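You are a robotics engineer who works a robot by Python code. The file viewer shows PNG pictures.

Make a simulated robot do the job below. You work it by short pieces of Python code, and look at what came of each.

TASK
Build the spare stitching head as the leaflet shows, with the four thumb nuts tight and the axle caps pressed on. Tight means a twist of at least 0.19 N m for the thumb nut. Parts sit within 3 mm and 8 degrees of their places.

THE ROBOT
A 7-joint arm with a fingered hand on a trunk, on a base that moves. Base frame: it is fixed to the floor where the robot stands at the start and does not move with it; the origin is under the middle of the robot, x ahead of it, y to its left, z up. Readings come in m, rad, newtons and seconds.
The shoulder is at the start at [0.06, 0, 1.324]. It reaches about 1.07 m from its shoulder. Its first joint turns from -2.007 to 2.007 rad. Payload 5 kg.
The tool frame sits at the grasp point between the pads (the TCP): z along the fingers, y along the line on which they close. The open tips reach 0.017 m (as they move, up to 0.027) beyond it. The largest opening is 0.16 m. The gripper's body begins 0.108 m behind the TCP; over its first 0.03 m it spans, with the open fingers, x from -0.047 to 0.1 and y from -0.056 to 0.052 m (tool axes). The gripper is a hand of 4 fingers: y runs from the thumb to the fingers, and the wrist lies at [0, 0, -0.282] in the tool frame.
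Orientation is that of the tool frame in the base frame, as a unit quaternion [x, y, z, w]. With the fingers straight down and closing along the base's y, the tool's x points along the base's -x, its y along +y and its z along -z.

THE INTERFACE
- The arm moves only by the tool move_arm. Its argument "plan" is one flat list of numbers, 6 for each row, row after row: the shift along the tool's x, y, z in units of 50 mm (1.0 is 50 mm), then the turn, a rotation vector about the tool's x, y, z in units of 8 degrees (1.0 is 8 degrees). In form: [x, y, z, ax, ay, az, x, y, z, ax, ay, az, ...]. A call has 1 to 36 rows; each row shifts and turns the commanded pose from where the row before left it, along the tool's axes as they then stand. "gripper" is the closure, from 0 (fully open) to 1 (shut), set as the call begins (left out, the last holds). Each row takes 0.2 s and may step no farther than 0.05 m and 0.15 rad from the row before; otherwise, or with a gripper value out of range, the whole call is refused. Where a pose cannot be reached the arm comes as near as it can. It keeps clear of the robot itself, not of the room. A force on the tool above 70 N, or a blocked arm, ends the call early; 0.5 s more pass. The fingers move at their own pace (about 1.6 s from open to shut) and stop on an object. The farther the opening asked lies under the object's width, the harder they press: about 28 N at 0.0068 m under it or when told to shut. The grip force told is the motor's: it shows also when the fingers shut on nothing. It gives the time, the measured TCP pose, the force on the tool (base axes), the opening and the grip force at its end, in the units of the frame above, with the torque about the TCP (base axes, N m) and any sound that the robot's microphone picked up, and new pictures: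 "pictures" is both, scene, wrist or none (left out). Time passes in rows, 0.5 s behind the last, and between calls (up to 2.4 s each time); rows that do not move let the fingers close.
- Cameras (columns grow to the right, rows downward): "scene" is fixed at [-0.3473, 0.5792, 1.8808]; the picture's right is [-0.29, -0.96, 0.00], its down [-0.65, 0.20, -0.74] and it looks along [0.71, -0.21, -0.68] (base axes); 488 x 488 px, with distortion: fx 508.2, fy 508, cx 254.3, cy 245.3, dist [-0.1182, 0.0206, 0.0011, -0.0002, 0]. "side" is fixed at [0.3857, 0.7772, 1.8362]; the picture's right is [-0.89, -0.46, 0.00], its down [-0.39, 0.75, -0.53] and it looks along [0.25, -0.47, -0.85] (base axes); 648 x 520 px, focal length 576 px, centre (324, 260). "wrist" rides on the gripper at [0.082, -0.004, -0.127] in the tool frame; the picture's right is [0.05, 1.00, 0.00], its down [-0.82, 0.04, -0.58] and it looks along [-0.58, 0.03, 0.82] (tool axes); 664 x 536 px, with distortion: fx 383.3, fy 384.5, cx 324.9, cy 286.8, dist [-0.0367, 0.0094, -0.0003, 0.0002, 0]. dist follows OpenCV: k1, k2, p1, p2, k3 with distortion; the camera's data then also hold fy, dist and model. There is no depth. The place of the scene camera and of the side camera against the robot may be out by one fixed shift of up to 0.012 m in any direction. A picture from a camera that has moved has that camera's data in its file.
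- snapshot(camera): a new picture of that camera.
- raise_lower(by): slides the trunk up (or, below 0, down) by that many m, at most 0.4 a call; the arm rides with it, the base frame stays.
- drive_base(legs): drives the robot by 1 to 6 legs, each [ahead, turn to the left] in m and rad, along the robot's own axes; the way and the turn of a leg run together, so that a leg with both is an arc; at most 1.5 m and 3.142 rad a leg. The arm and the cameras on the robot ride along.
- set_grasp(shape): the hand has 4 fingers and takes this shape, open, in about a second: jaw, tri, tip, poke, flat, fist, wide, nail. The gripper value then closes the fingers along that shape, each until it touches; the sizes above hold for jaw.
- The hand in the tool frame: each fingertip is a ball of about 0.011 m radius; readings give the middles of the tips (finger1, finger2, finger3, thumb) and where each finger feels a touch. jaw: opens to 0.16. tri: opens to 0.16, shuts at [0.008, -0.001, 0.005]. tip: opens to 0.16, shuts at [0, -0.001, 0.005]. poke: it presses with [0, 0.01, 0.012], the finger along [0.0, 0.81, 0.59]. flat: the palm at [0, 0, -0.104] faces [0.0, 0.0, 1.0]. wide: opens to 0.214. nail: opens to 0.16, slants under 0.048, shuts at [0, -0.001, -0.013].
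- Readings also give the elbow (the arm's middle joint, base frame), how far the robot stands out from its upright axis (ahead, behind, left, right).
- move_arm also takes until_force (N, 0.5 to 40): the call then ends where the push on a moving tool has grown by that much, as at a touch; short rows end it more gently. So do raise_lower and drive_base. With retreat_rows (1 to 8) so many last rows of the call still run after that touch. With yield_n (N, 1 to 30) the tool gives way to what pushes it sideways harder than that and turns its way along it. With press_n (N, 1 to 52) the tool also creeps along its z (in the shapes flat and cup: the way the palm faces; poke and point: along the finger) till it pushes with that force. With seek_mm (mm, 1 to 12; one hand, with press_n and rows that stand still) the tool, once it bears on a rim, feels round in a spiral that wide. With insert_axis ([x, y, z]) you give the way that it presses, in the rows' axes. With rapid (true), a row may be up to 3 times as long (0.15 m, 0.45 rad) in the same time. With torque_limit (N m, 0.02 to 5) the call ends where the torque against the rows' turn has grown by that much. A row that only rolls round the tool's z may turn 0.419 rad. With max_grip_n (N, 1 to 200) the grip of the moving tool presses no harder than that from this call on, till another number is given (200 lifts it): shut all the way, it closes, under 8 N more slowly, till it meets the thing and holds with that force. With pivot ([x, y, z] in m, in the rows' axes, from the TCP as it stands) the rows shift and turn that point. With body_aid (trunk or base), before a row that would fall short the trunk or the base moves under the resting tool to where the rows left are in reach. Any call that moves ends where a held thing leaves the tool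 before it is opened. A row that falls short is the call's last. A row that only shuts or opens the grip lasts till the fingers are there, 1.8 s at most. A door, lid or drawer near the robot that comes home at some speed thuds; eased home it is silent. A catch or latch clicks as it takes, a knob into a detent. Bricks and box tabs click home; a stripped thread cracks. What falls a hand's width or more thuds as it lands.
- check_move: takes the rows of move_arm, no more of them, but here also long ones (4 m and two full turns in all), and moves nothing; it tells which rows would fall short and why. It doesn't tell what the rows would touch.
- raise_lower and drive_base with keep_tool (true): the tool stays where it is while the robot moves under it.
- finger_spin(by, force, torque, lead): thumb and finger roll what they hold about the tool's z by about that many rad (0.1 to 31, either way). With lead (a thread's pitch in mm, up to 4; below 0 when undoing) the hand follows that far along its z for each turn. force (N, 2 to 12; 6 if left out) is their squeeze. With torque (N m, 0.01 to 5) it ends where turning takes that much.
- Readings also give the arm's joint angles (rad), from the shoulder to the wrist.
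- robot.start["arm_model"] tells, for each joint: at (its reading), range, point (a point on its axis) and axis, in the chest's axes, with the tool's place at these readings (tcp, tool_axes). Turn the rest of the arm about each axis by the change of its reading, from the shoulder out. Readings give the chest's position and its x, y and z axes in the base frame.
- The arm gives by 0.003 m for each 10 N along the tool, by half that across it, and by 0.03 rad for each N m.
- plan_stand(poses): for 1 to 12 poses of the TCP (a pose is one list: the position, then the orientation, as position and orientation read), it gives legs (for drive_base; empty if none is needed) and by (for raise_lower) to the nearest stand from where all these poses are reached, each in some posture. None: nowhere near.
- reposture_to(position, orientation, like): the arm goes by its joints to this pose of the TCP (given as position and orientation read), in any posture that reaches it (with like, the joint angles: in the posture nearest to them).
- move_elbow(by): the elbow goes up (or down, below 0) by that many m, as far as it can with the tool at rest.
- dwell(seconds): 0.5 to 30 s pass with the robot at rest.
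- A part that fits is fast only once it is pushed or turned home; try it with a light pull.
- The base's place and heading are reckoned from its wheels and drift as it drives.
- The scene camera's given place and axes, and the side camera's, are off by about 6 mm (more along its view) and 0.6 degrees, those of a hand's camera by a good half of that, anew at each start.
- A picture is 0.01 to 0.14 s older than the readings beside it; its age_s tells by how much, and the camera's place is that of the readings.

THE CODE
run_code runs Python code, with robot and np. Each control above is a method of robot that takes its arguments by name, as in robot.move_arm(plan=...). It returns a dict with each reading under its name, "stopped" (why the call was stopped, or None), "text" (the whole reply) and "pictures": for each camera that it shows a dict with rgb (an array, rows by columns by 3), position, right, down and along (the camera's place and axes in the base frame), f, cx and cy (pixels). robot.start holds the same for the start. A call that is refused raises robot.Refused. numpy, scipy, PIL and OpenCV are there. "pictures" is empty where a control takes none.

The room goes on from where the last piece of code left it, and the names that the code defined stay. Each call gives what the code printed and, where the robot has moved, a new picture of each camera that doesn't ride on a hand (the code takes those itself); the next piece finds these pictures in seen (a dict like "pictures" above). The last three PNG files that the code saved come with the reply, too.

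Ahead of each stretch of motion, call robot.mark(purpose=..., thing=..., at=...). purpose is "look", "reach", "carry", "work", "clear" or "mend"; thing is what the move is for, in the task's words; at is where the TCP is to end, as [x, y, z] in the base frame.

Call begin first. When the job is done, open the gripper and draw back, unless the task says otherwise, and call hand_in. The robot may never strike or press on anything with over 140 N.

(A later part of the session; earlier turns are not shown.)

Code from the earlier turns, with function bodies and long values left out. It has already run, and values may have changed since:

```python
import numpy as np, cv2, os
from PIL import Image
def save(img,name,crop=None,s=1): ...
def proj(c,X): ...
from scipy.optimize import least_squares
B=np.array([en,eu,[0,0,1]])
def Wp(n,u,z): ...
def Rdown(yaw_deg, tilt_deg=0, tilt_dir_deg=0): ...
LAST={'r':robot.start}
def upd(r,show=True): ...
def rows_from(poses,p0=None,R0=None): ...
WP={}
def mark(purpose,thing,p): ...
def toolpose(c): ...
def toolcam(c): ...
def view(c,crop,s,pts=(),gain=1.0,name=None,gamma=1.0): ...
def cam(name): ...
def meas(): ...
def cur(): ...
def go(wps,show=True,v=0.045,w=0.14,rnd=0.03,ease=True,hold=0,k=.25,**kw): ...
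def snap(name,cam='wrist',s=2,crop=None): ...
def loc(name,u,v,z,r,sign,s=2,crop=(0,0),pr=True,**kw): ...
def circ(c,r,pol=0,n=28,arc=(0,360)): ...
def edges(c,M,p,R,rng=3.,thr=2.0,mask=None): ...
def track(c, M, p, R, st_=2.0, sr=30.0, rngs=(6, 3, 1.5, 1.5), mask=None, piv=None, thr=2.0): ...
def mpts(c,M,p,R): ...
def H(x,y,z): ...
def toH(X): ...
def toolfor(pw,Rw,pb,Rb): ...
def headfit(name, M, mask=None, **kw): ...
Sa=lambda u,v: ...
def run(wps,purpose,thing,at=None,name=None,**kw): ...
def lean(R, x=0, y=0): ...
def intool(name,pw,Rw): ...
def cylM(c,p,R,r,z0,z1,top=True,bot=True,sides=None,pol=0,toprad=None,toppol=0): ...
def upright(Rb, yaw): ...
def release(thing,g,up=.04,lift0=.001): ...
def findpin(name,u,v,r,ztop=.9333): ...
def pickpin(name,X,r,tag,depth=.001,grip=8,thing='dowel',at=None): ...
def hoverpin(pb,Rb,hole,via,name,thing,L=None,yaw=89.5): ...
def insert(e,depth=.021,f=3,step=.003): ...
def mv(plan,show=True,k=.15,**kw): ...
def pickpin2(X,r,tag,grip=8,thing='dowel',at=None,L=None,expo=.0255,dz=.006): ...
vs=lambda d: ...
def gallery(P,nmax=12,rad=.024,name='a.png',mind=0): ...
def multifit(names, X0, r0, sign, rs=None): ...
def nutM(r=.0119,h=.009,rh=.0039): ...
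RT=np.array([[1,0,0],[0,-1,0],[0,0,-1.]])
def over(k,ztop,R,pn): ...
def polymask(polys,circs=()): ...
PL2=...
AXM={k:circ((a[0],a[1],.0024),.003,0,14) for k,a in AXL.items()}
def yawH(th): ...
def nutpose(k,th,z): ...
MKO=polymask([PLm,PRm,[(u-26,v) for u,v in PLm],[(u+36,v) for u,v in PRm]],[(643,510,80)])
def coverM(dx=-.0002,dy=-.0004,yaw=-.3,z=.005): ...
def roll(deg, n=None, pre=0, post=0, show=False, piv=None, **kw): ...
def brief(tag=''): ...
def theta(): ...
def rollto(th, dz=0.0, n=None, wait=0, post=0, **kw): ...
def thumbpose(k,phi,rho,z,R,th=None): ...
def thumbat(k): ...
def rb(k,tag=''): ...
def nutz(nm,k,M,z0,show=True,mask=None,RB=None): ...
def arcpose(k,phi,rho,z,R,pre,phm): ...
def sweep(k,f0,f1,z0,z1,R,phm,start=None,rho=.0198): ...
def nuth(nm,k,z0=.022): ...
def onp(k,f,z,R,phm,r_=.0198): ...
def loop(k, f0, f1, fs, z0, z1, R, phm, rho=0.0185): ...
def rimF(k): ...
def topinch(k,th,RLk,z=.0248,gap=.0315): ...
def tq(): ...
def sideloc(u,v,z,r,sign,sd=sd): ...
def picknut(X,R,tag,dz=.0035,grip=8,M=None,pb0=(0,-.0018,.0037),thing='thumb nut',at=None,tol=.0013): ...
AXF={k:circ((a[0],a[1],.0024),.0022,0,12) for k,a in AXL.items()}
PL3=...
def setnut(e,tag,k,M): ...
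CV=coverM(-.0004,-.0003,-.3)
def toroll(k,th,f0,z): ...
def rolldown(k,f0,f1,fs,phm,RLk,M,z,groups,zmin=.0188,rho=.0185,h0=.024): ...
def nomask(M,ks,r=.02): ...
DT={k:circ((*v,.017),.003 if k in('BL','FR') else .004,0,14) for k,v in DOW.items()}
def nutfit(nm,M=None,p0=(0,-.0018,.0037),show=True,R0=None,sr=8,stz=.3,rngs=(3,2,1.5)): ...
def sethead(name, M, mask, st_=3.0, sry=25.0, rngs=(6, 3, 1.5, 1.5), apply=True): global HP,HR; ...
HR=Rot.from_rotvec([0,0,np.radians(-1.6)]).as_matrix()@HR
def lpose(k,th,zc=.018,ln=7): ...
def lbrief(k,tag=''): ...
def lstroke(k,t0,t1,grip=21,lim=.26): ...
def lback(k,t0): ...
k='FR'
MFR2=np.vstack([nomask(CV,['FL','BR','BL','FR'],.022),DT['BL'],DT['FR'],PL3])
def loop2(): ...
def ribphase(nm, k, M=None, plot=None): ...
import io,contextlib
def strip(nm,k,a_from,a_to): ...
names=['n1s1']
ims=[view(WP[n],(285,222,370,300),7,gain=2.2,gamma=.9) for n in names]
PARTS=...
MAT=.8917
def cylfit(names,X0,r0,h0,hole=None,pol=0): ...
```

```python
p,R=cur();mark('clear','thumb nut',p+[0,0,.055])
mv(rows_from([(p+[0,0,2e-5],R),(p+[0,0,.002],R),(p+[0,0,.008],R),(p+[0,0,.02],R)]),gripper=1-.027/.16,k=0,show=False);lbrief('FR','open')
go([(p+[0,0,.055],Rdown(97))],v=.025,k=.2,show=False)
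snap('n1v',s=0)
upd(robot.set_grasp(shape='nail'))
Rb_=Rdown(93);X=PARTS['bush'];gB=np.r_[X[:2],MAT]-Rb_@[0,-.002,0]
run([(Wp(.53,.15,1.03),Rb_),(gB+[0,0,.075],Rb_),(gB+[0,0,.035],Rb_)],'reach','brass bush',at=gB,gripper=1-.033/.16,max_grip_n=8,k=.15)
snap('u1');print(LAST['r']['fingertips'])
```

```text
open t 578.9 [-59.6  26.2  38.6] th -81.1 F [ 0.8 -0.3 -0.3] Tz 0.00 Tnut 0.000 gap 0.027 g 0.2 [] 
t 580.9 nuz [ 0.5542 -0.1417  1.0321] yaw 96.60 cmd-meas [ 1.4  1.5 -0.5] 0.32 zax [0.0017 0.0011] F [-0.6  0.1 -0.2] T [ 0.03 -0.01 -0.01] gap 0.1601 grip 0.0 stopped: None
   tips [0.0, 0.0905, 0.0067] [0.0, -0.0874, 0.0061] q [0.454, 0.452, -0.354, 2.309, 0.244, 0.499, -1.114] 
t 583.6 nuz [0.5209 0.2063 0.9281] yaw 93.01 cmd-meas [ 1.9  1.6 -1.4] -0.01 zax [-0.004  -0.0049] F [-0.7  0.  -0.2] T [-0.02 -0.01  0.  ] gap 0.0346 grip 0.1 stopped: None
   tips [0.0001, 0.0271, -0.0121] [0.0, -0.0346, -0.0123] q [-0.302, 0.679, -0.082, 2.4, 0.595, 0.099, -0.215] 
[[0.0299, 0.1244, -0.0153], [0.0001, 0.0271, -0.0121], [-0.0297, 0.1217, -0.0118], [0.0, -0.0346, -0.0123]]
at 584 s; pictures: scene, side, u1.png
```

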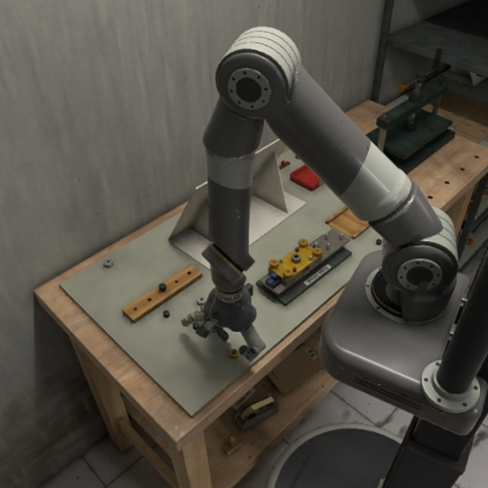

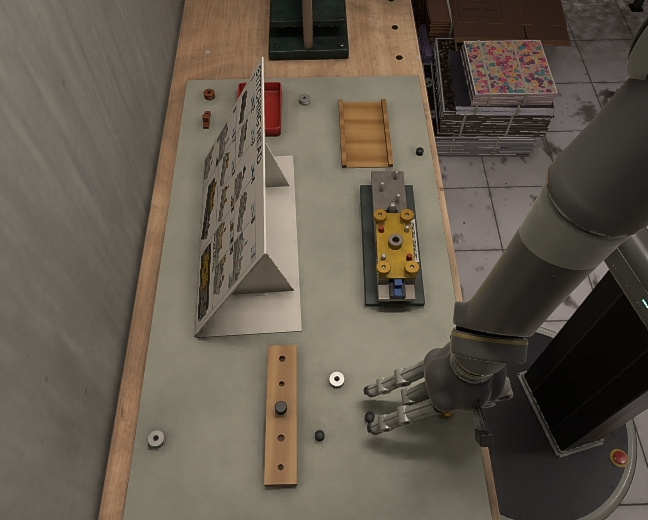

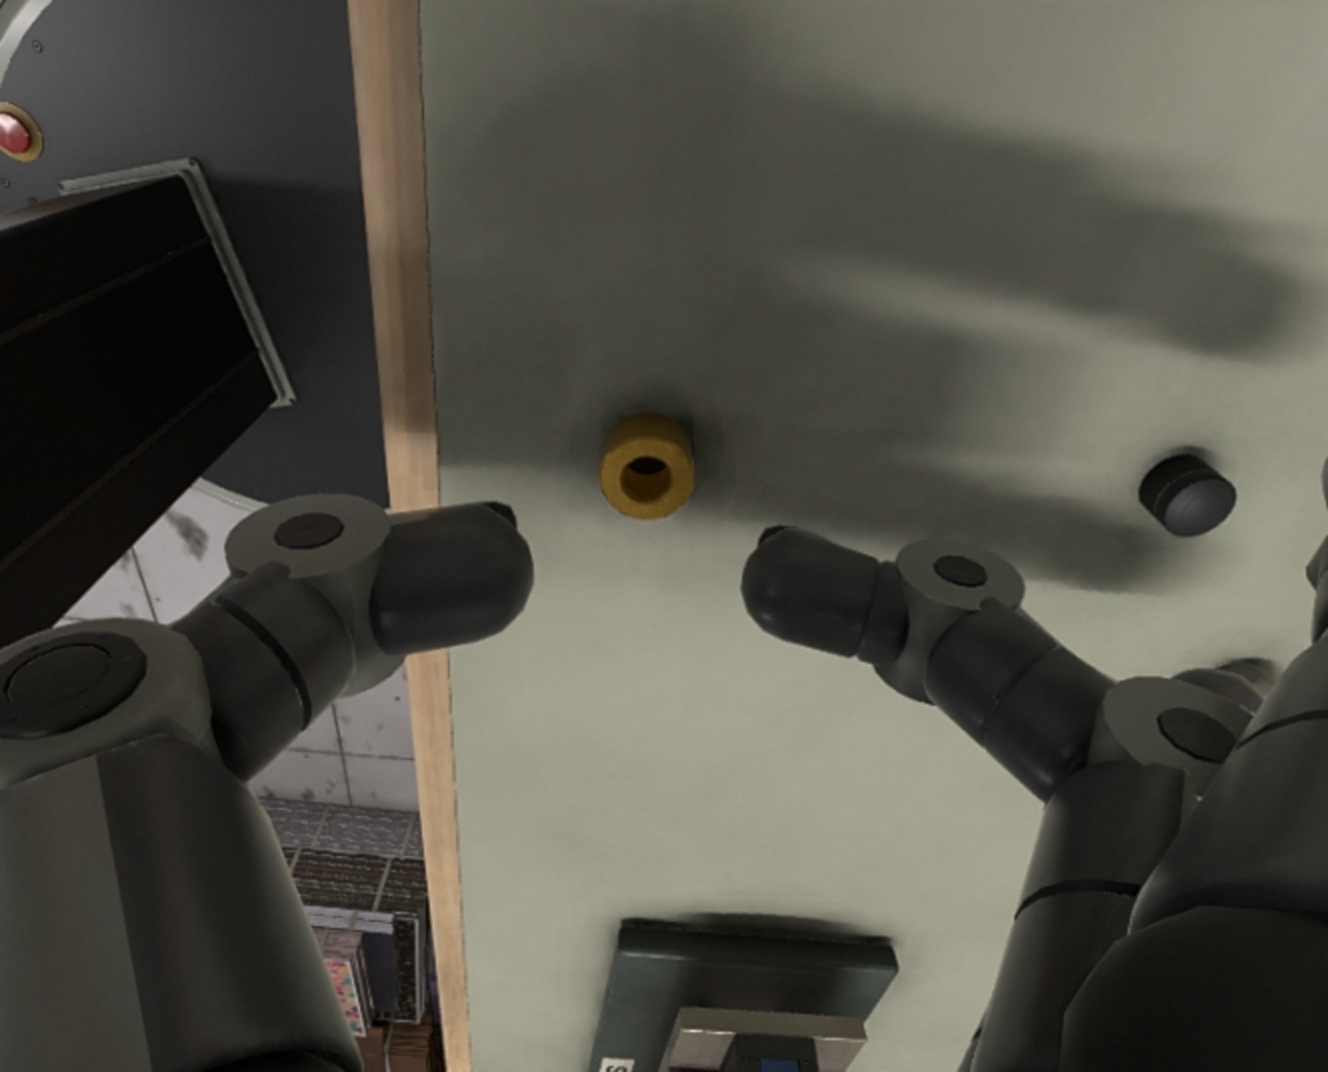

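```python
save(WP['u1']['rgb'],'a.png',s=2)
print(list(WP.keys())[-20:]); print(B@gB, PARTS, MAT)
save(seen['side']['rgb'],'b.png',s=2)
```

```text
['n1l', 'n1m', 'n1n', 'n1o0', 'n1o1', 'n1o2', 'n1o3', 'n1p', 'n1q0', 'n1q1', 'n1r0', 'n1r1', 'n1s0', 'n1s1', 'n1t', 'n1u0', 'n1u1', 'n1u2', 'n1v', 'u1']
[0.5228 0.2079 0.8917] {'bush': array([0.351 , 0.4373, 0.9037]), 'r1': array([0.5348, 0.4725, 0.9055]), 'c2': array([0.4583, 0.5052, 0.903 ]), 'c3': array([0.5172, 0.5693, 0.903 ]), 'c1': array([ 0.6091, -0.0753,  0.9034]), 'plug': array([0.59  , 0.5636, 0.927 ])} 0.8917
at 584 s; pictures: a.png, b.png
```

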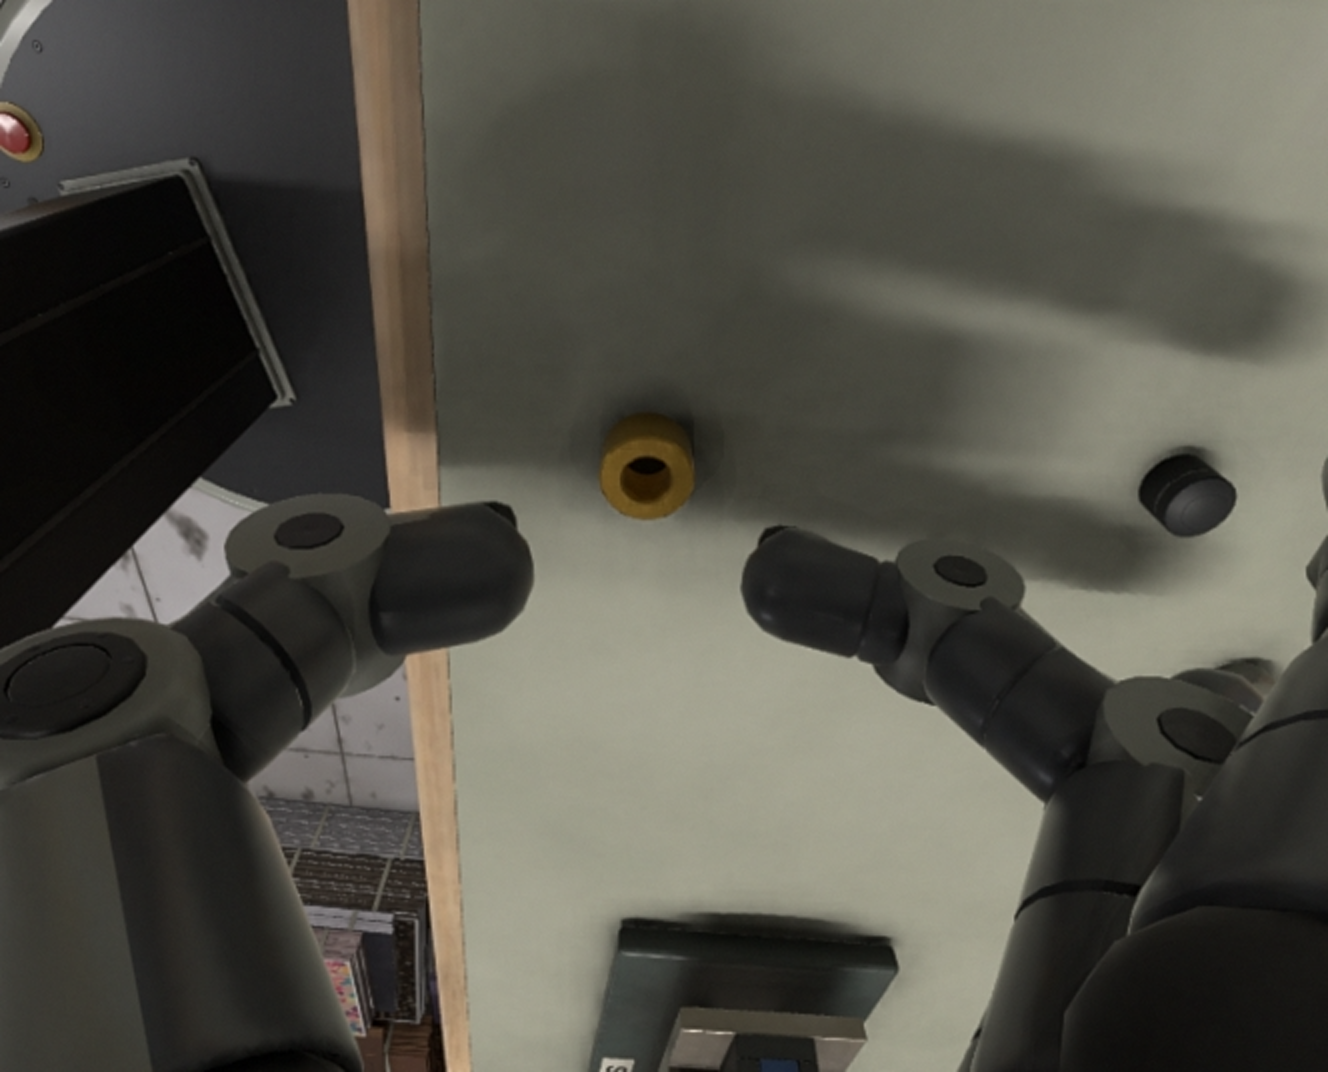

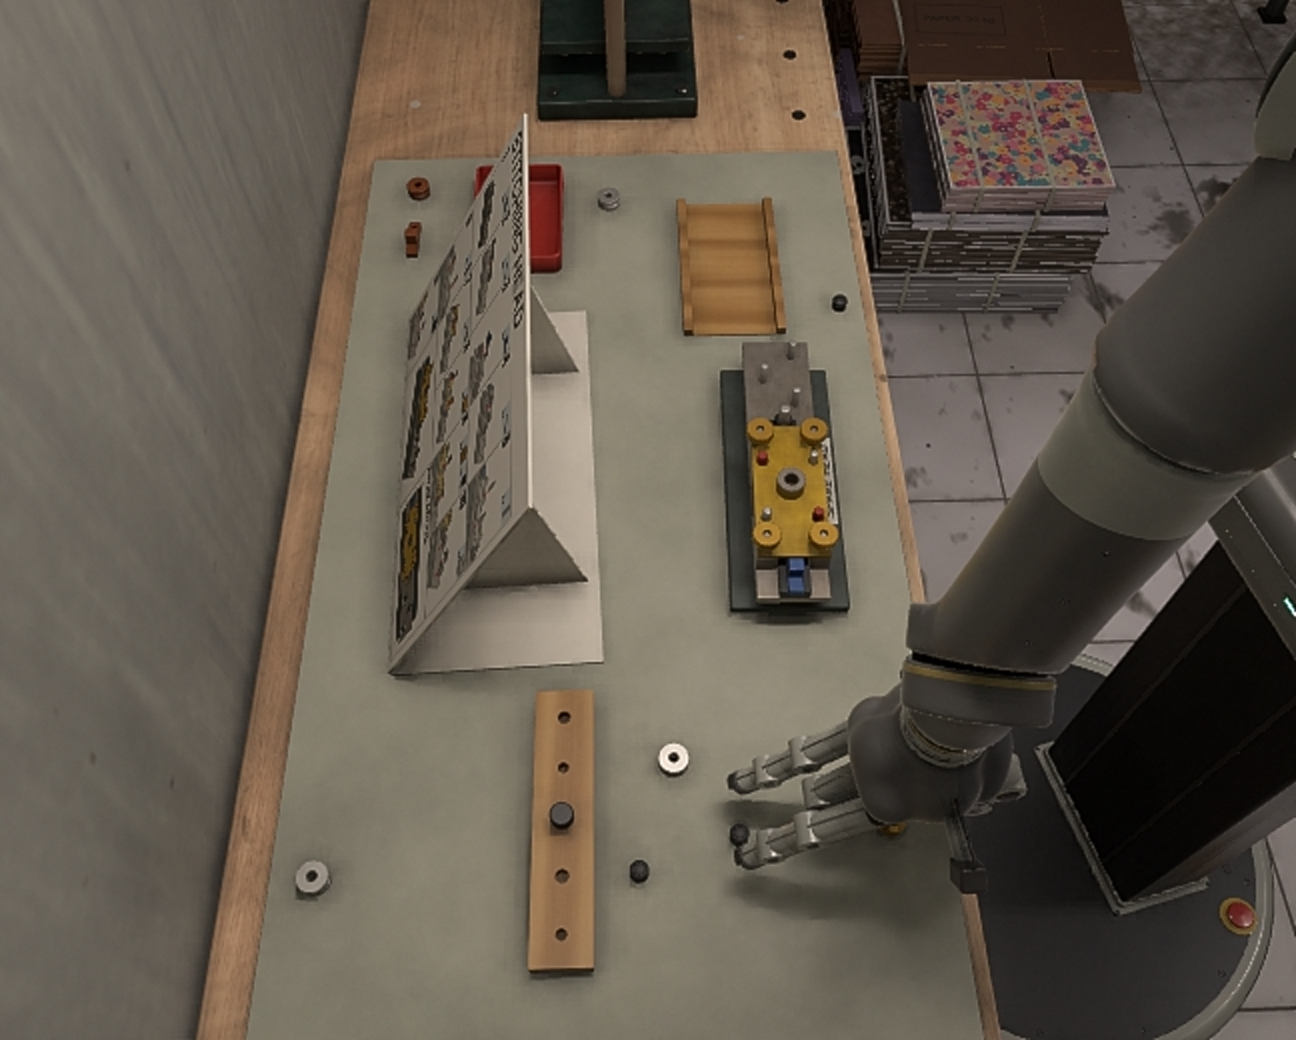

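```python
Xb=cylfit(['u1'],PARTS['bush'],.01025,.012,hole=.0055)
pb,Rb=intool('u1',Xb,B.T);print('in tool',pb*1000)
print('toolpose',B@toolpose(WP['u1'])[0],'meas',B@meas()[0],'cmd',B@cur()[0])
c=cam('u1');b0=np.r_[Xb[:2],MAT]
M=np.vstack([cylM(c,b0,np.eye(3),.01025,0,.012),circ((0,0,.012),.0055,1,20)])
m=proj(c,Xb);view(WP['u1'],(m[0]-40,m[1]-45,m[0]+40,m[1]+35),10,[(mpts(c,M,b0,np.eye(3)),(255,0,0))],gain=1.6,gamma=.8,name='a.png');
Xc2=loc('u1',1200,505,MAT+.0114,.0075,0)
print(LAST['r']['fingertips'],LAST['r']['text'])
```

```text
[0.5194 0.2083 0.8917] d 20.54 h 12.74 hole 11.50 med 0.17
in tool [ 1.6585 -1.5372 23.6705]
toolpose [0.5212 0.2068 0.9281] meas [0.5209 0.2063 0.9281] cmd [0.5225 0.2076 0.9269]
u1 [0.6465 0.2147 0.9031] d 15.57 err 0.07 moved 1.4px
[[0.0299, 0.1244, -0.0153], [0.0001, 0.0271, -0.0121], [-0.0297, 0.1217, -0.0118], [0.0, -0.0346, -0.0123]] clock: 583.6
position: [0.3518, 0.4361, 0.9281]
orientation: [0.481, 0.877, -0.003, 0.001]
ft_force: [-0.6, -0.3, -0.2]
ft_torque: [-0.01, -0.02, 0.0]
finger_gap: 0.0346
gripper_force: 0.1
shape: nail
fingertips: [[0.0299, 0.1244, -0.0153], [0.0001, 0.0271, -0.0121], [-0.0297, 0.1217, -0.0118], [0.0, -0.0346, -0.0123]]
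joint angles: [-0.302, 0.679, -0.082, 2.4, 0.595, 0.099, -0.215]
elbow: [0.3011, 0.3917, 1.5985]
joints allow a turn about the tool's z of: [4.189, -4.538]
trunk travel left (down, up): [-0.932, 0.058]
robot x, y, heading: [0.1211, 0.1146, 0.758]
stands out: [0.533, 0.302, 0.345, 0.345]
chest position: [0.1201, 0.1145, 1.3225]
chest axes: [[0.7257, 0.688, 0.0001], [-0.688, 0.7257, -0.0001], [-0.0001, 0.0, 1.0]]
at 584 s; pictures: a.png
```

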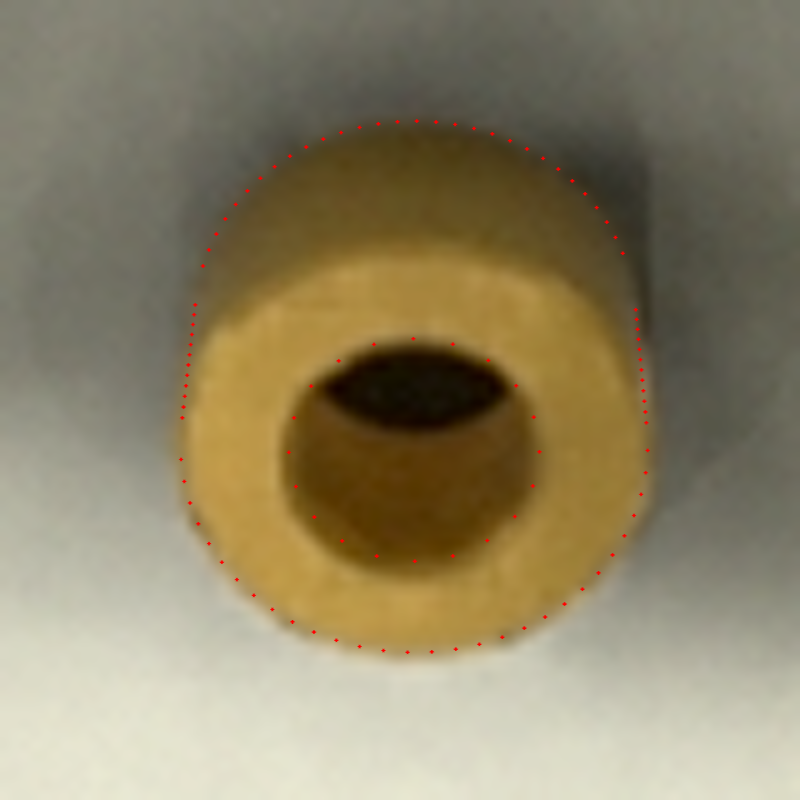

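```python
HB=.0127
def BM(c,p,R,r=.01025,h=HB,hole=.00575):
    return np.vstack([cylM(c,p,R,r,0,h),circ((0,0,h),hole,1,20)])
p,R=cur();pt,Rt=toolpose(WP['u1'])
gB=np.r_[Xb[:2],MAT]-R@[0,-.002,0]
print(B@gB)
mark('reach','brass bush',gB)
go([(gB+[0,0,.008],R)],v=.012,k=.2)
c=snap('u2')
def partfit(name,X,r,h,hole,show='a.png',mask=None,Mf=None,stz=.3,sr=1.,pb=None,Rb=None,rngs=(4,2,1.5),st_=1.):
    c=WP[name];tc=toolcam(c)
    if pb is None: pb,Rb=intool(name,X,B.T)
    for it in range(2):
        M=Mf(tc,pb,Rb) if Mf else BM(tc,pb,Rb,r,h,hole)
        pb,Rb,i=track(tc,M,pb,Rb,st_=np.array([st_,st_,stz]),sr=sr,rngs=rngs,mask=mask)
    print(name,'base in tool',np.round(pb*1000,2),'axis',np.round(np.degrees(Rb[:2,2]),1),i['med'],i['n'])
    m=proj(tc,pb+Rb@[0,0,h/2]);im=view(c,(m[0]-50,m[1]-45,m[0]+50,m[1]+45),8,[(mpts(tc,M,pb,Rb),(255,0,0))],gain=1.6,gamma=.8,name=show)
    return pb,Rb
pb,Rb=partfit('u2',np.r_[Xb[:2],MAT],.01025,HB,.00575)
```

```text
[0.5214 0.2084 0.8917]
t 584.8 nuz [0.5223 0.2076 0.9019] yaw 93.01 cmd-meas [-0.8  0.8 -2.2] -0.01 zax [-0.0034 -0.0021] F [-0.2  0.7 -0.1] T [-0.01 -0.02  0.03] gap 0.0341 grip 0.1 stopped: None
   tips [0.0001, 0.0271, -0.0121] [-0.0002, -0.0301, -0.0136] q [-0.239, 0.763, -0.016, 2.368, 0.614, 0.021, -0.208] 
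u2 base in tool [-0.02 -2.43  8.92] axis [-0.1 -0.2] 0.29 104
at 585 s; pictures: scene, side, u2.png, a.png
```

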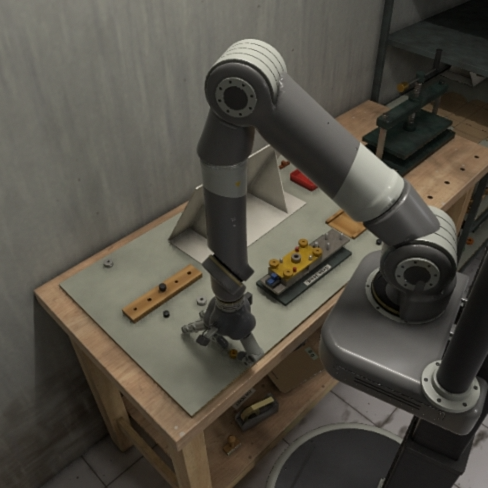

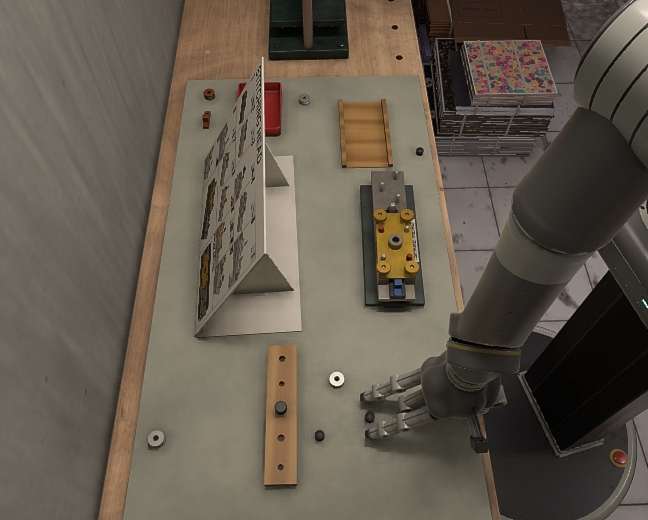

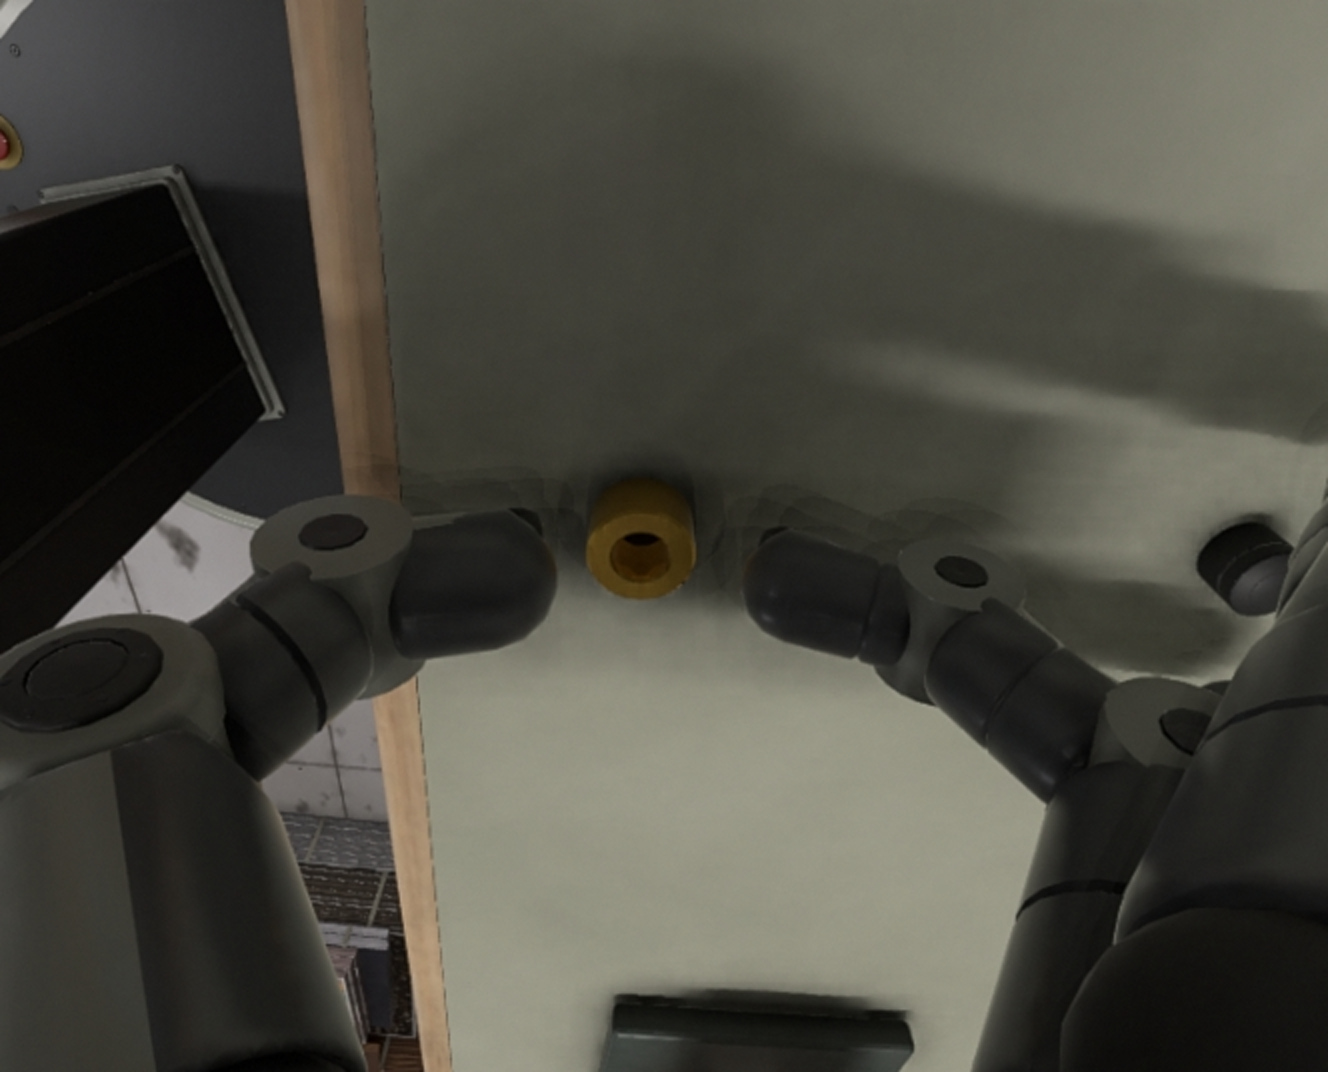

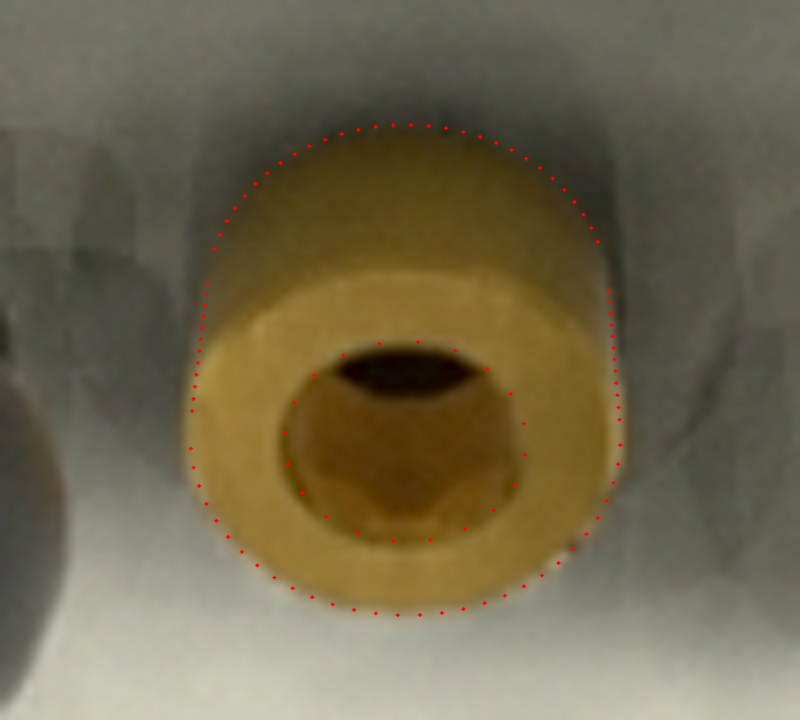

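```python
p,R=cur()
r=mv(rows_from([(p-[0,0,z],R) for z in(.003,.0055,.0075,.009,.0102)]),until_force=3,k=.2)
c=snap('u3',s=0);pb,Rb=partfit('u3',np.r_[Xb[:2],MAT],.01025,HB,.00575,show=None)
print(LAST['r']['fingertips'],LAST['r'].get('touch'))
```

```text
t 586.5 nuz [0.5237 0.2078 0.8905] yaw 93.01 cmd-meas [-2.1  0.4  0. ] -0.01 zax [-0.0017 -0.0011] F [0.1 0.3 1.5] T [ 0.02 -0.06 -0.01] gap 0.0329 grip 0.1 stopped: stopped in row 5: the force on the tool changed by as much as was asked; the commanded pose now lies on the row's line, as far along as the tool got
   tips [0.0001, 0.0271, -0.0121] [-0.0002, -0.0301, -0.0136] q [-0.216, 0.792, 0.003, 2.356, 0.616, -0.007, -0.202] {'touch': [None, [0.0022, 0.0192, -0.0011], None, None], 'stopped in row 5': "the force on the tool changed by as much as was asked; the commanded pose now lies on the row's line, as far along as the tool got"}
u3 base in tool [ 0.88 -3.23 -1.31] axis [-0. -0.] 0.35 104
[[0.0301, 0.1245, -0.0153], [0.0001, 0.0271, -0.0121], [-0.0295, 0.1251, -0.0153], [-0.0002, -0.0301, -0.0136]] [None, [0.0022, 0.0192, -0.0011], None, None]
at 587 s; pictures: scene, side
```

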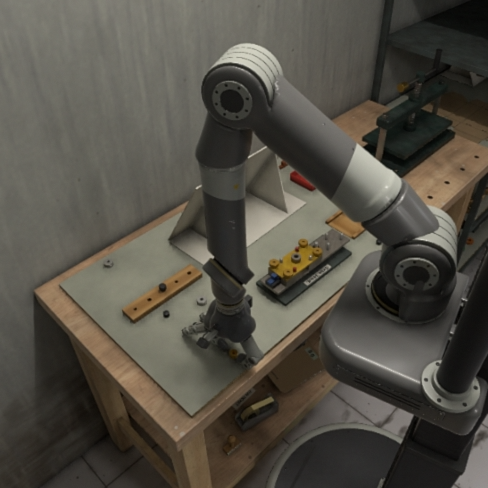

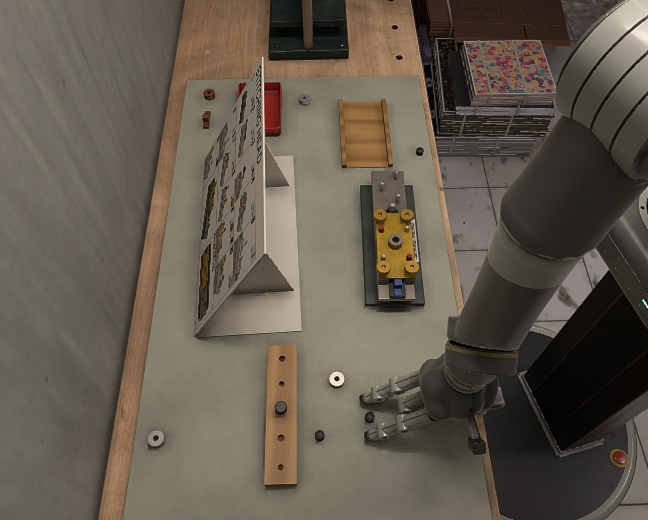

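```python
p,R=cur()
r=mv([0]*6+[0]*6,gripper=1,max_grip_n=8,k=0)
print(r['fingertips'],r.get('touch'))
p,R=cur()
mark('carry','brass bush',H(-.0826,0,.002))
r=mv(rows_from([(p+[0,0,z],R) for z in(.003,.009,.017,.025,.03)]),k=.2)
print(r['fingertips'],r.get('touch'))
c=snap('u4');pb,Rb=partfit('u4',None,.01025,HB,.00575,pb=np.array([.0008,-.002,-.0012]),Rb=RT,sr=np.array([30,30,.01]),stz=.6)
```

```text
t 587.4 nuz [0.5232 0.2078 0.8906] yaw 93.01 cmd-meas [-1.3  0.4 -0.1] -0.01 zax [-0.0034 -0.0021] F [-0.5  0.4  1.9] T [-0.04  0.01 -0.03] gap 0.0173 grip 1.5 stopped: None
   tips [0.0006, 0.0168, -0.0121] [-0.0001, -0.0232, -0.0131] q [-0.218, 0.792, 0.003, 2.356, 0.616, -0.005, -0.204] {'mean force': [0.01, 0.04, 1.41], 'touch': [None, [0.0008, 0.0101, -0.0091], None, [-0.0002, -0.0192, -0.0055]]}
[[0.0301, 0.1245, -0.0153], [0.0006, 0.0168, -0.0121], [-0.0295, 0.1251, -0.0153], [-0.0001, -0.0232, -0.0131]] [None, [0.0008, 0.0101, -0.0091], None, [-0.0002, -0.0192, -0.0055]]
t 588.8 nuz [0.5227 0.2075 0.921 ] yaw 93.01 cmd-meas [-0.8  0.7 -0.5] -0.01 zax [-0.0017 -0.0011] F [-0.   0.1 -0.7] T [0.02 0.02 0.01] gap 0.0153 grip 8.4 stopped: None
   tips [0.0001, 0.0158, -0.0112] [-0.001, -0.0218, -0.0145] q [-0.279, 0.702, -0.058, 2.391, 0.597, 0.073, -0.208] {'touch': [None, [-0.0002, 0.008, -0.0129], None, [-0.0002, -0.0121, -0.0147]]}
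[[0.0303, 0.1048, 0.0], [0.0001, 0.0158, -0.0112], [-0.0296, 0.0995, 0.0028], [-0.001, -0.0218, -0.0145]] [None, [-0.0002, 0.008, -0.0129], None, [-0.0002, -0.0121, -0.0147]]
u4 base in tool [-0.04 -2.46 -0.99] axis [-2.  -0.9] 0.18 88
at 589 s; pictures: scene, side, u4.png, a.png
```

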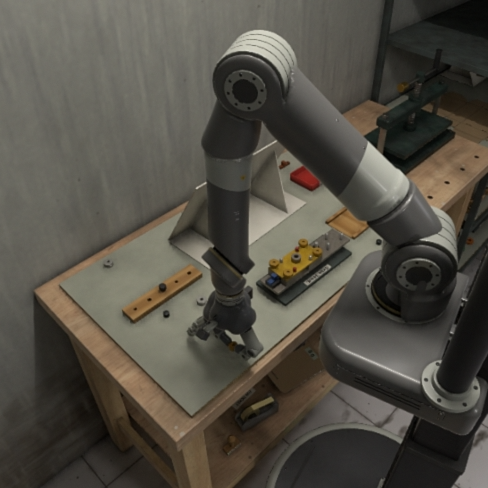

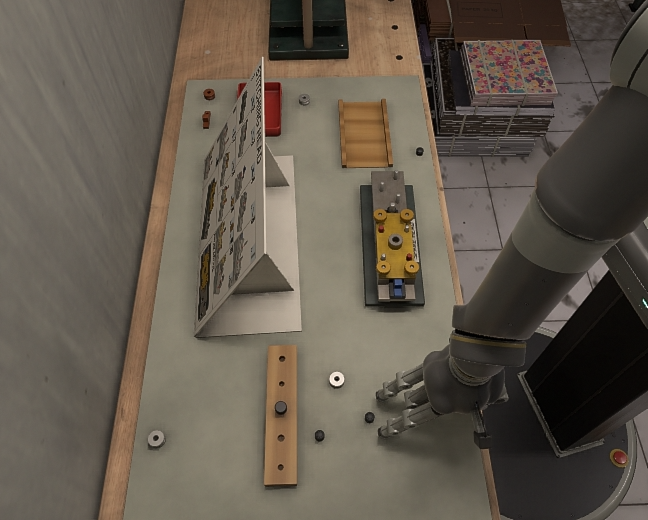

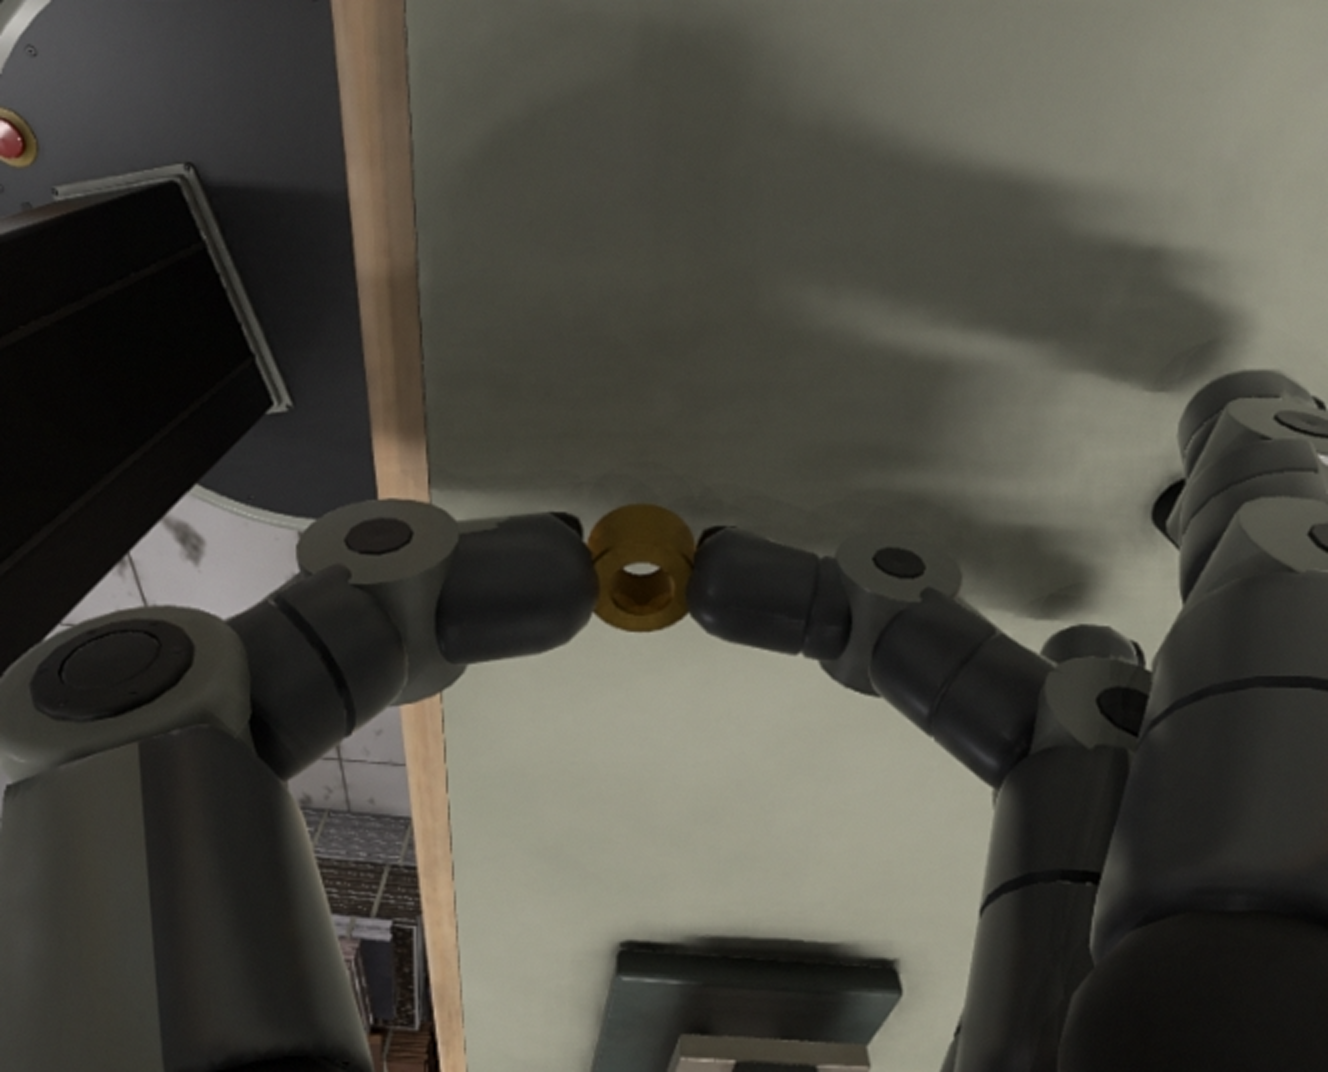

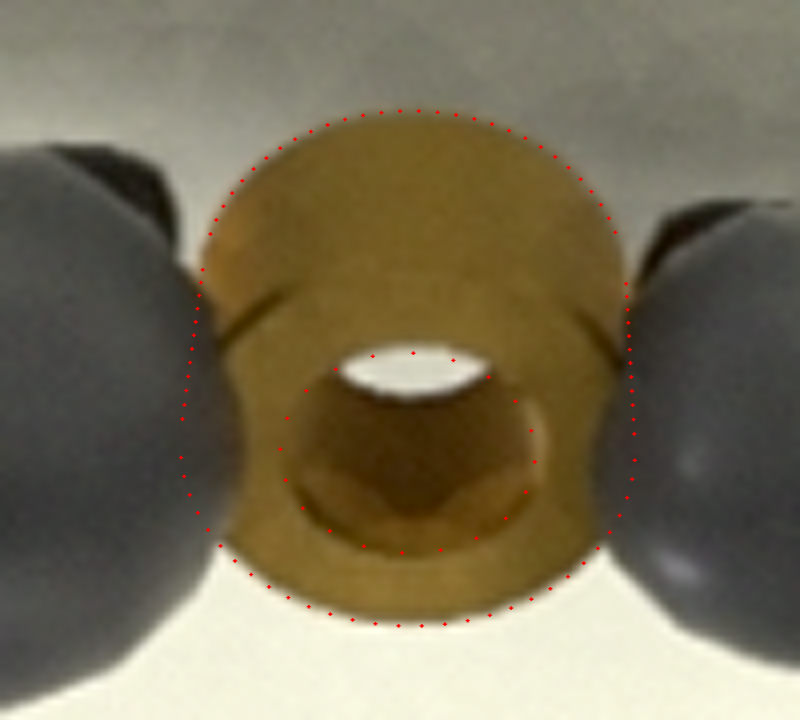

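```python
PBb,RBb=pb.copy(),Rb.copy()
POST=np.array([-.0826,0,.0178])
yw=yawH(-90);print('yaw',yw)
# which way to turn so that the thumb side leans away from the nuts
for d in(-2,2):
    R_=Rdown(yw+d);print(d,'thumb dir in head',HR.T@(R_@[0,-1,0]))
```

```text
yaw 88.09680757482454
-2 thumb dir in head [0.0349 0.9994 0.    ]
2 thumb dir in head [-0.0349  0.9994  0.    ]
at 589 s; pictures: none, as the robot has not moved
```

```python
Rp=lean(Rdown(yw+2.2),x=-1.5)   # placeholder, replaced below
Rp=upright(RBb,yw+2.2)
print('zax',B@Rp[:,2])
tp,_=toolfor(H(POST[0],POST[1],.05),Rp@RBb,PBb,RBb)
p,R=cur()
w1=Wp(.535,.15,1.0);w2=np.r_[(Wp(.575,-.06,1.01))]
r=run([(w1,R),(w2,Rp),(tp+[0,0,.003],Rp),(tp,Rp)],'carry','brass bush',at=H(POST[0],POST[1],.001),name='u5',v=.04)
print(r['fingertips'])
```

```text
zax [-0.0155 -0.0356 -0.9992]
t 591.6 nuz [ 0.5812 -0.1667  1.004 ] yaw 90.00 cmd-meas [ 0.5  0.  -1.7] 0.31 zax [-0.0131 -0.0331] F [-0.3 -0.3 -0.8] T [ 0.    0.01 -0.01] gap 0.0151 grip 7.8 stopped: None
   tips [0.0001, 0.0158, -0.0112] [-0.001, -0.0218, -0.0145] q [0.489, 0.569, -0.318, 2.204, 0.222, 0.473, -0.949] {'touch': [None, [-0.0004, 0.0084, -0.0134], None, [0.0003, -0.0127, -0.0142]]}
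[[0.0301, 0.0956, 0.0027], [0.0001, 0.0158, -0.0112], [-0.0303, 0.094, 0.0054], [-0.001, -0.0218, -0.0145]]
at 592 s; pictures: scene, side, u5.png
```

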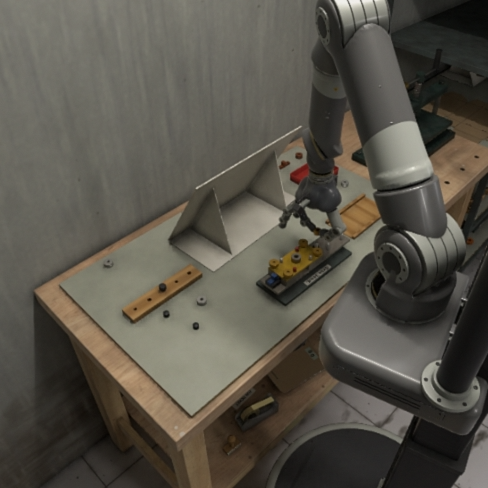

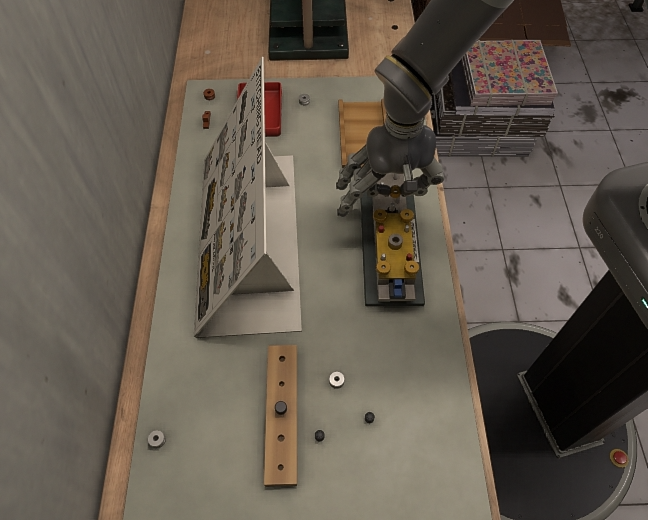

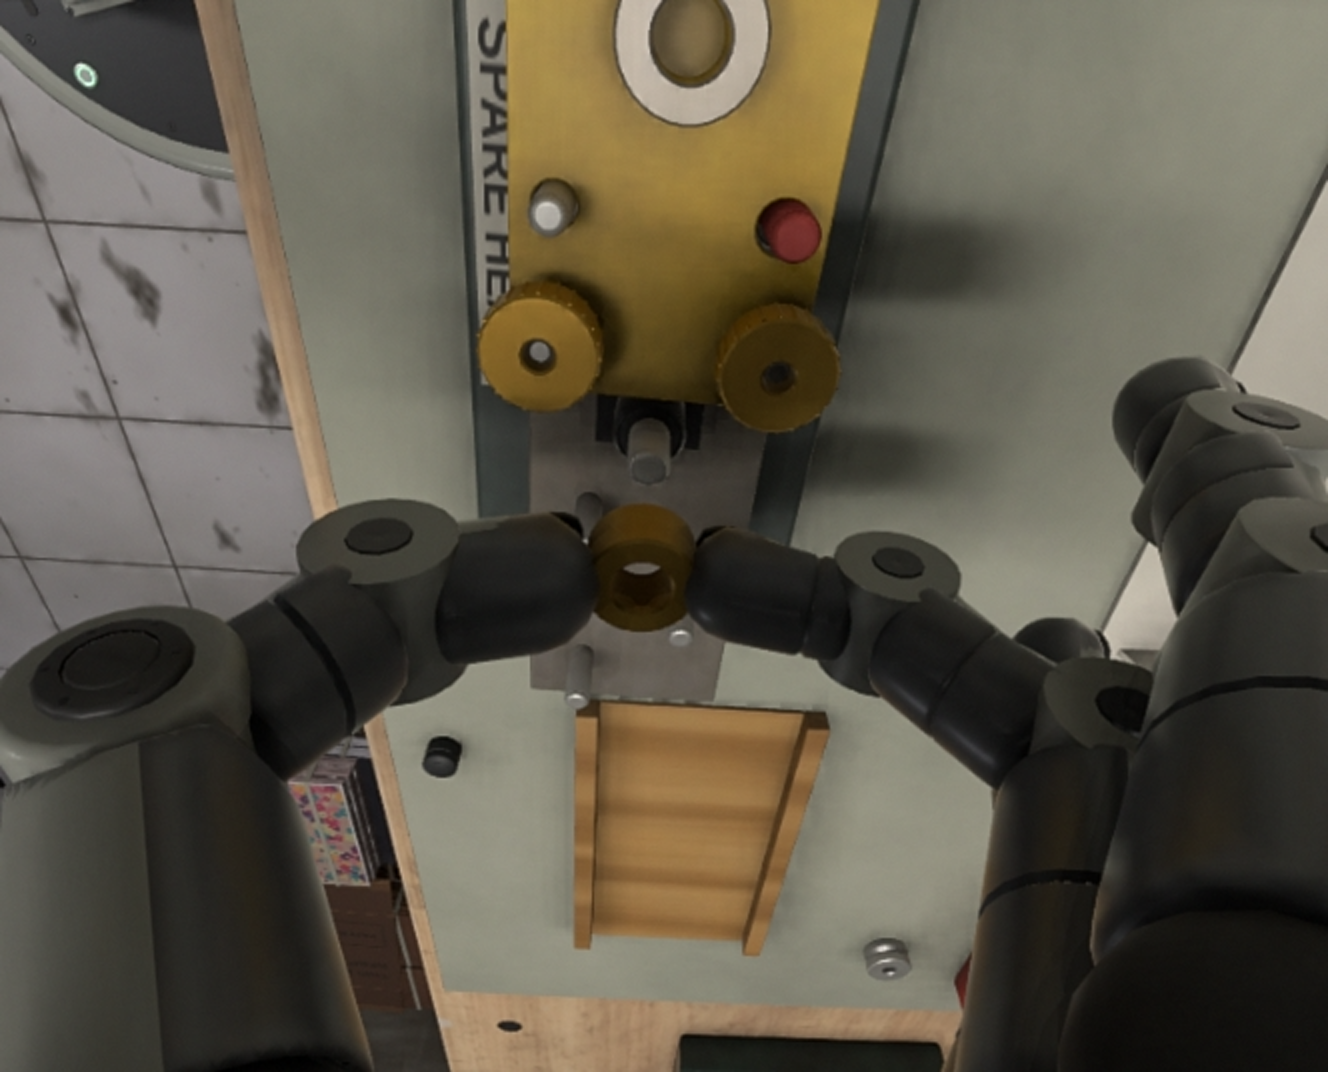

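```python
MKN=polymask([[(0,620),(170,600),(290,560),(300,510),(380,495),(460,512),(570,508),(600,515),(640,498),(700,520),(730,522),(835,545),(880,528),(950,550),(965,600),(1020,630),(1070,612),(1160,650),(1170,560),(1130,520),(1110,400),(1160,355),(1328,380),(1328,1072),(1070,1072),(1070,960),(990,790),(860,700),(810,665),(700,635),(640,640),(580,630),(470,670),(400,715),(295,785),(375,1072),(0,1072)]])
print(type(MFR2),MFR2.shape,type(CV),type(AXF),type(AXM),type(PL2),type(PL3),type(DT))
for k_ in('CV','AXF','AXM','PL2','PL3','DT'):
    v_=globals()[k_];print(k_, list(v_.keys()) if isinstance(v_,dict) else v_.shape)
NT2=np.vstack([circ((sx*.05675,sy*.025,.0213),.0124,0,28,(100,260) if sx<0 else (0,360)) for sx in(-1,) for sy in(-1,1)])
tc,ph,Rh=headfit('u5',MFR2,MKN,rngs=(6,3,1.5,1.5),st_=2.,sr=np.array([4,4,6.]))
c=cam('u5')
Xp=loc('u5',650,467,H(0,0,.0178)[2],.004,0);print('post top',toH(Xp)*1000)
for (u,v) in((538,352),(777,373)):
    X_=loc('u5',u,v,H(0,0,.0213)[2],.0036,1);print('nut hole',toH(X_)*1000)
MP=cylM(c,H(POST[0],POST[1],0),HR,.005,.002,.0178)
view(WP['u5'],(220,0,450,270),4,[(mpts(tc,MFR2,ph,Rh),(255,0,0)),(mpts(c,MP,H(POST[0],POST[1],0),HR),(0,255,0))],gain=1.4,gamma=.8,name='a.png');
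view(WP['u5'],(290,190,360,255),14,[(mpts(c,MP,H(POST[0],POST[1],0),HR),(0,255,0))],gain=2,gamma=.7,name='b.png');
```

```text
<class 'numpy.ndarray'> (297, 10) <class 'numpy.ndarray'> <class 'dict'> <class 'dict'> <class 'numpy.ndarray'> <class 'numpy.ndarray'> <class 'dict'>
CV (230, 10)
AXF ['aL', 'aB', 'aR']
AXM ['aL', 'aB', 'aR']
PL2 (155, 10)
PL3 (151, 10)
DT ['BL', 'BR', 'FL', 'FR']
head {'n': 167, 'med': 0.32, 'd': array([-0.5, -0.5, -1.6, -0.8, -6.4, -2.6]), 'sd': array([0.12, 0.21, 0.3 , 3.39, 2.26, 1.24])} tool [ 0.5811 -0.1657  1.0024] yaw 90.07 cmd-true [ 0.5 -1.   0.3] 0.17
u5 [ 0.5796 -0.1664  0.9712] d 7.87 err 0.08 moved 1.5px
post top [-82.3244  -0.3768  17.8   ]
u5 [ 0.5557 -0.1399  0.9747] d 7.75 err 0.03 moved 2.5px
nut hole [-56.5797  24.4688  21.3   ]
u5 [ 0.6048 -0.1416  0.9747] d 7.11 err 0.12 moved 2.8px
nut hole [-56.687  -24.7098  21.3   ]
at 592 s; pictures: a.png, b.png
```

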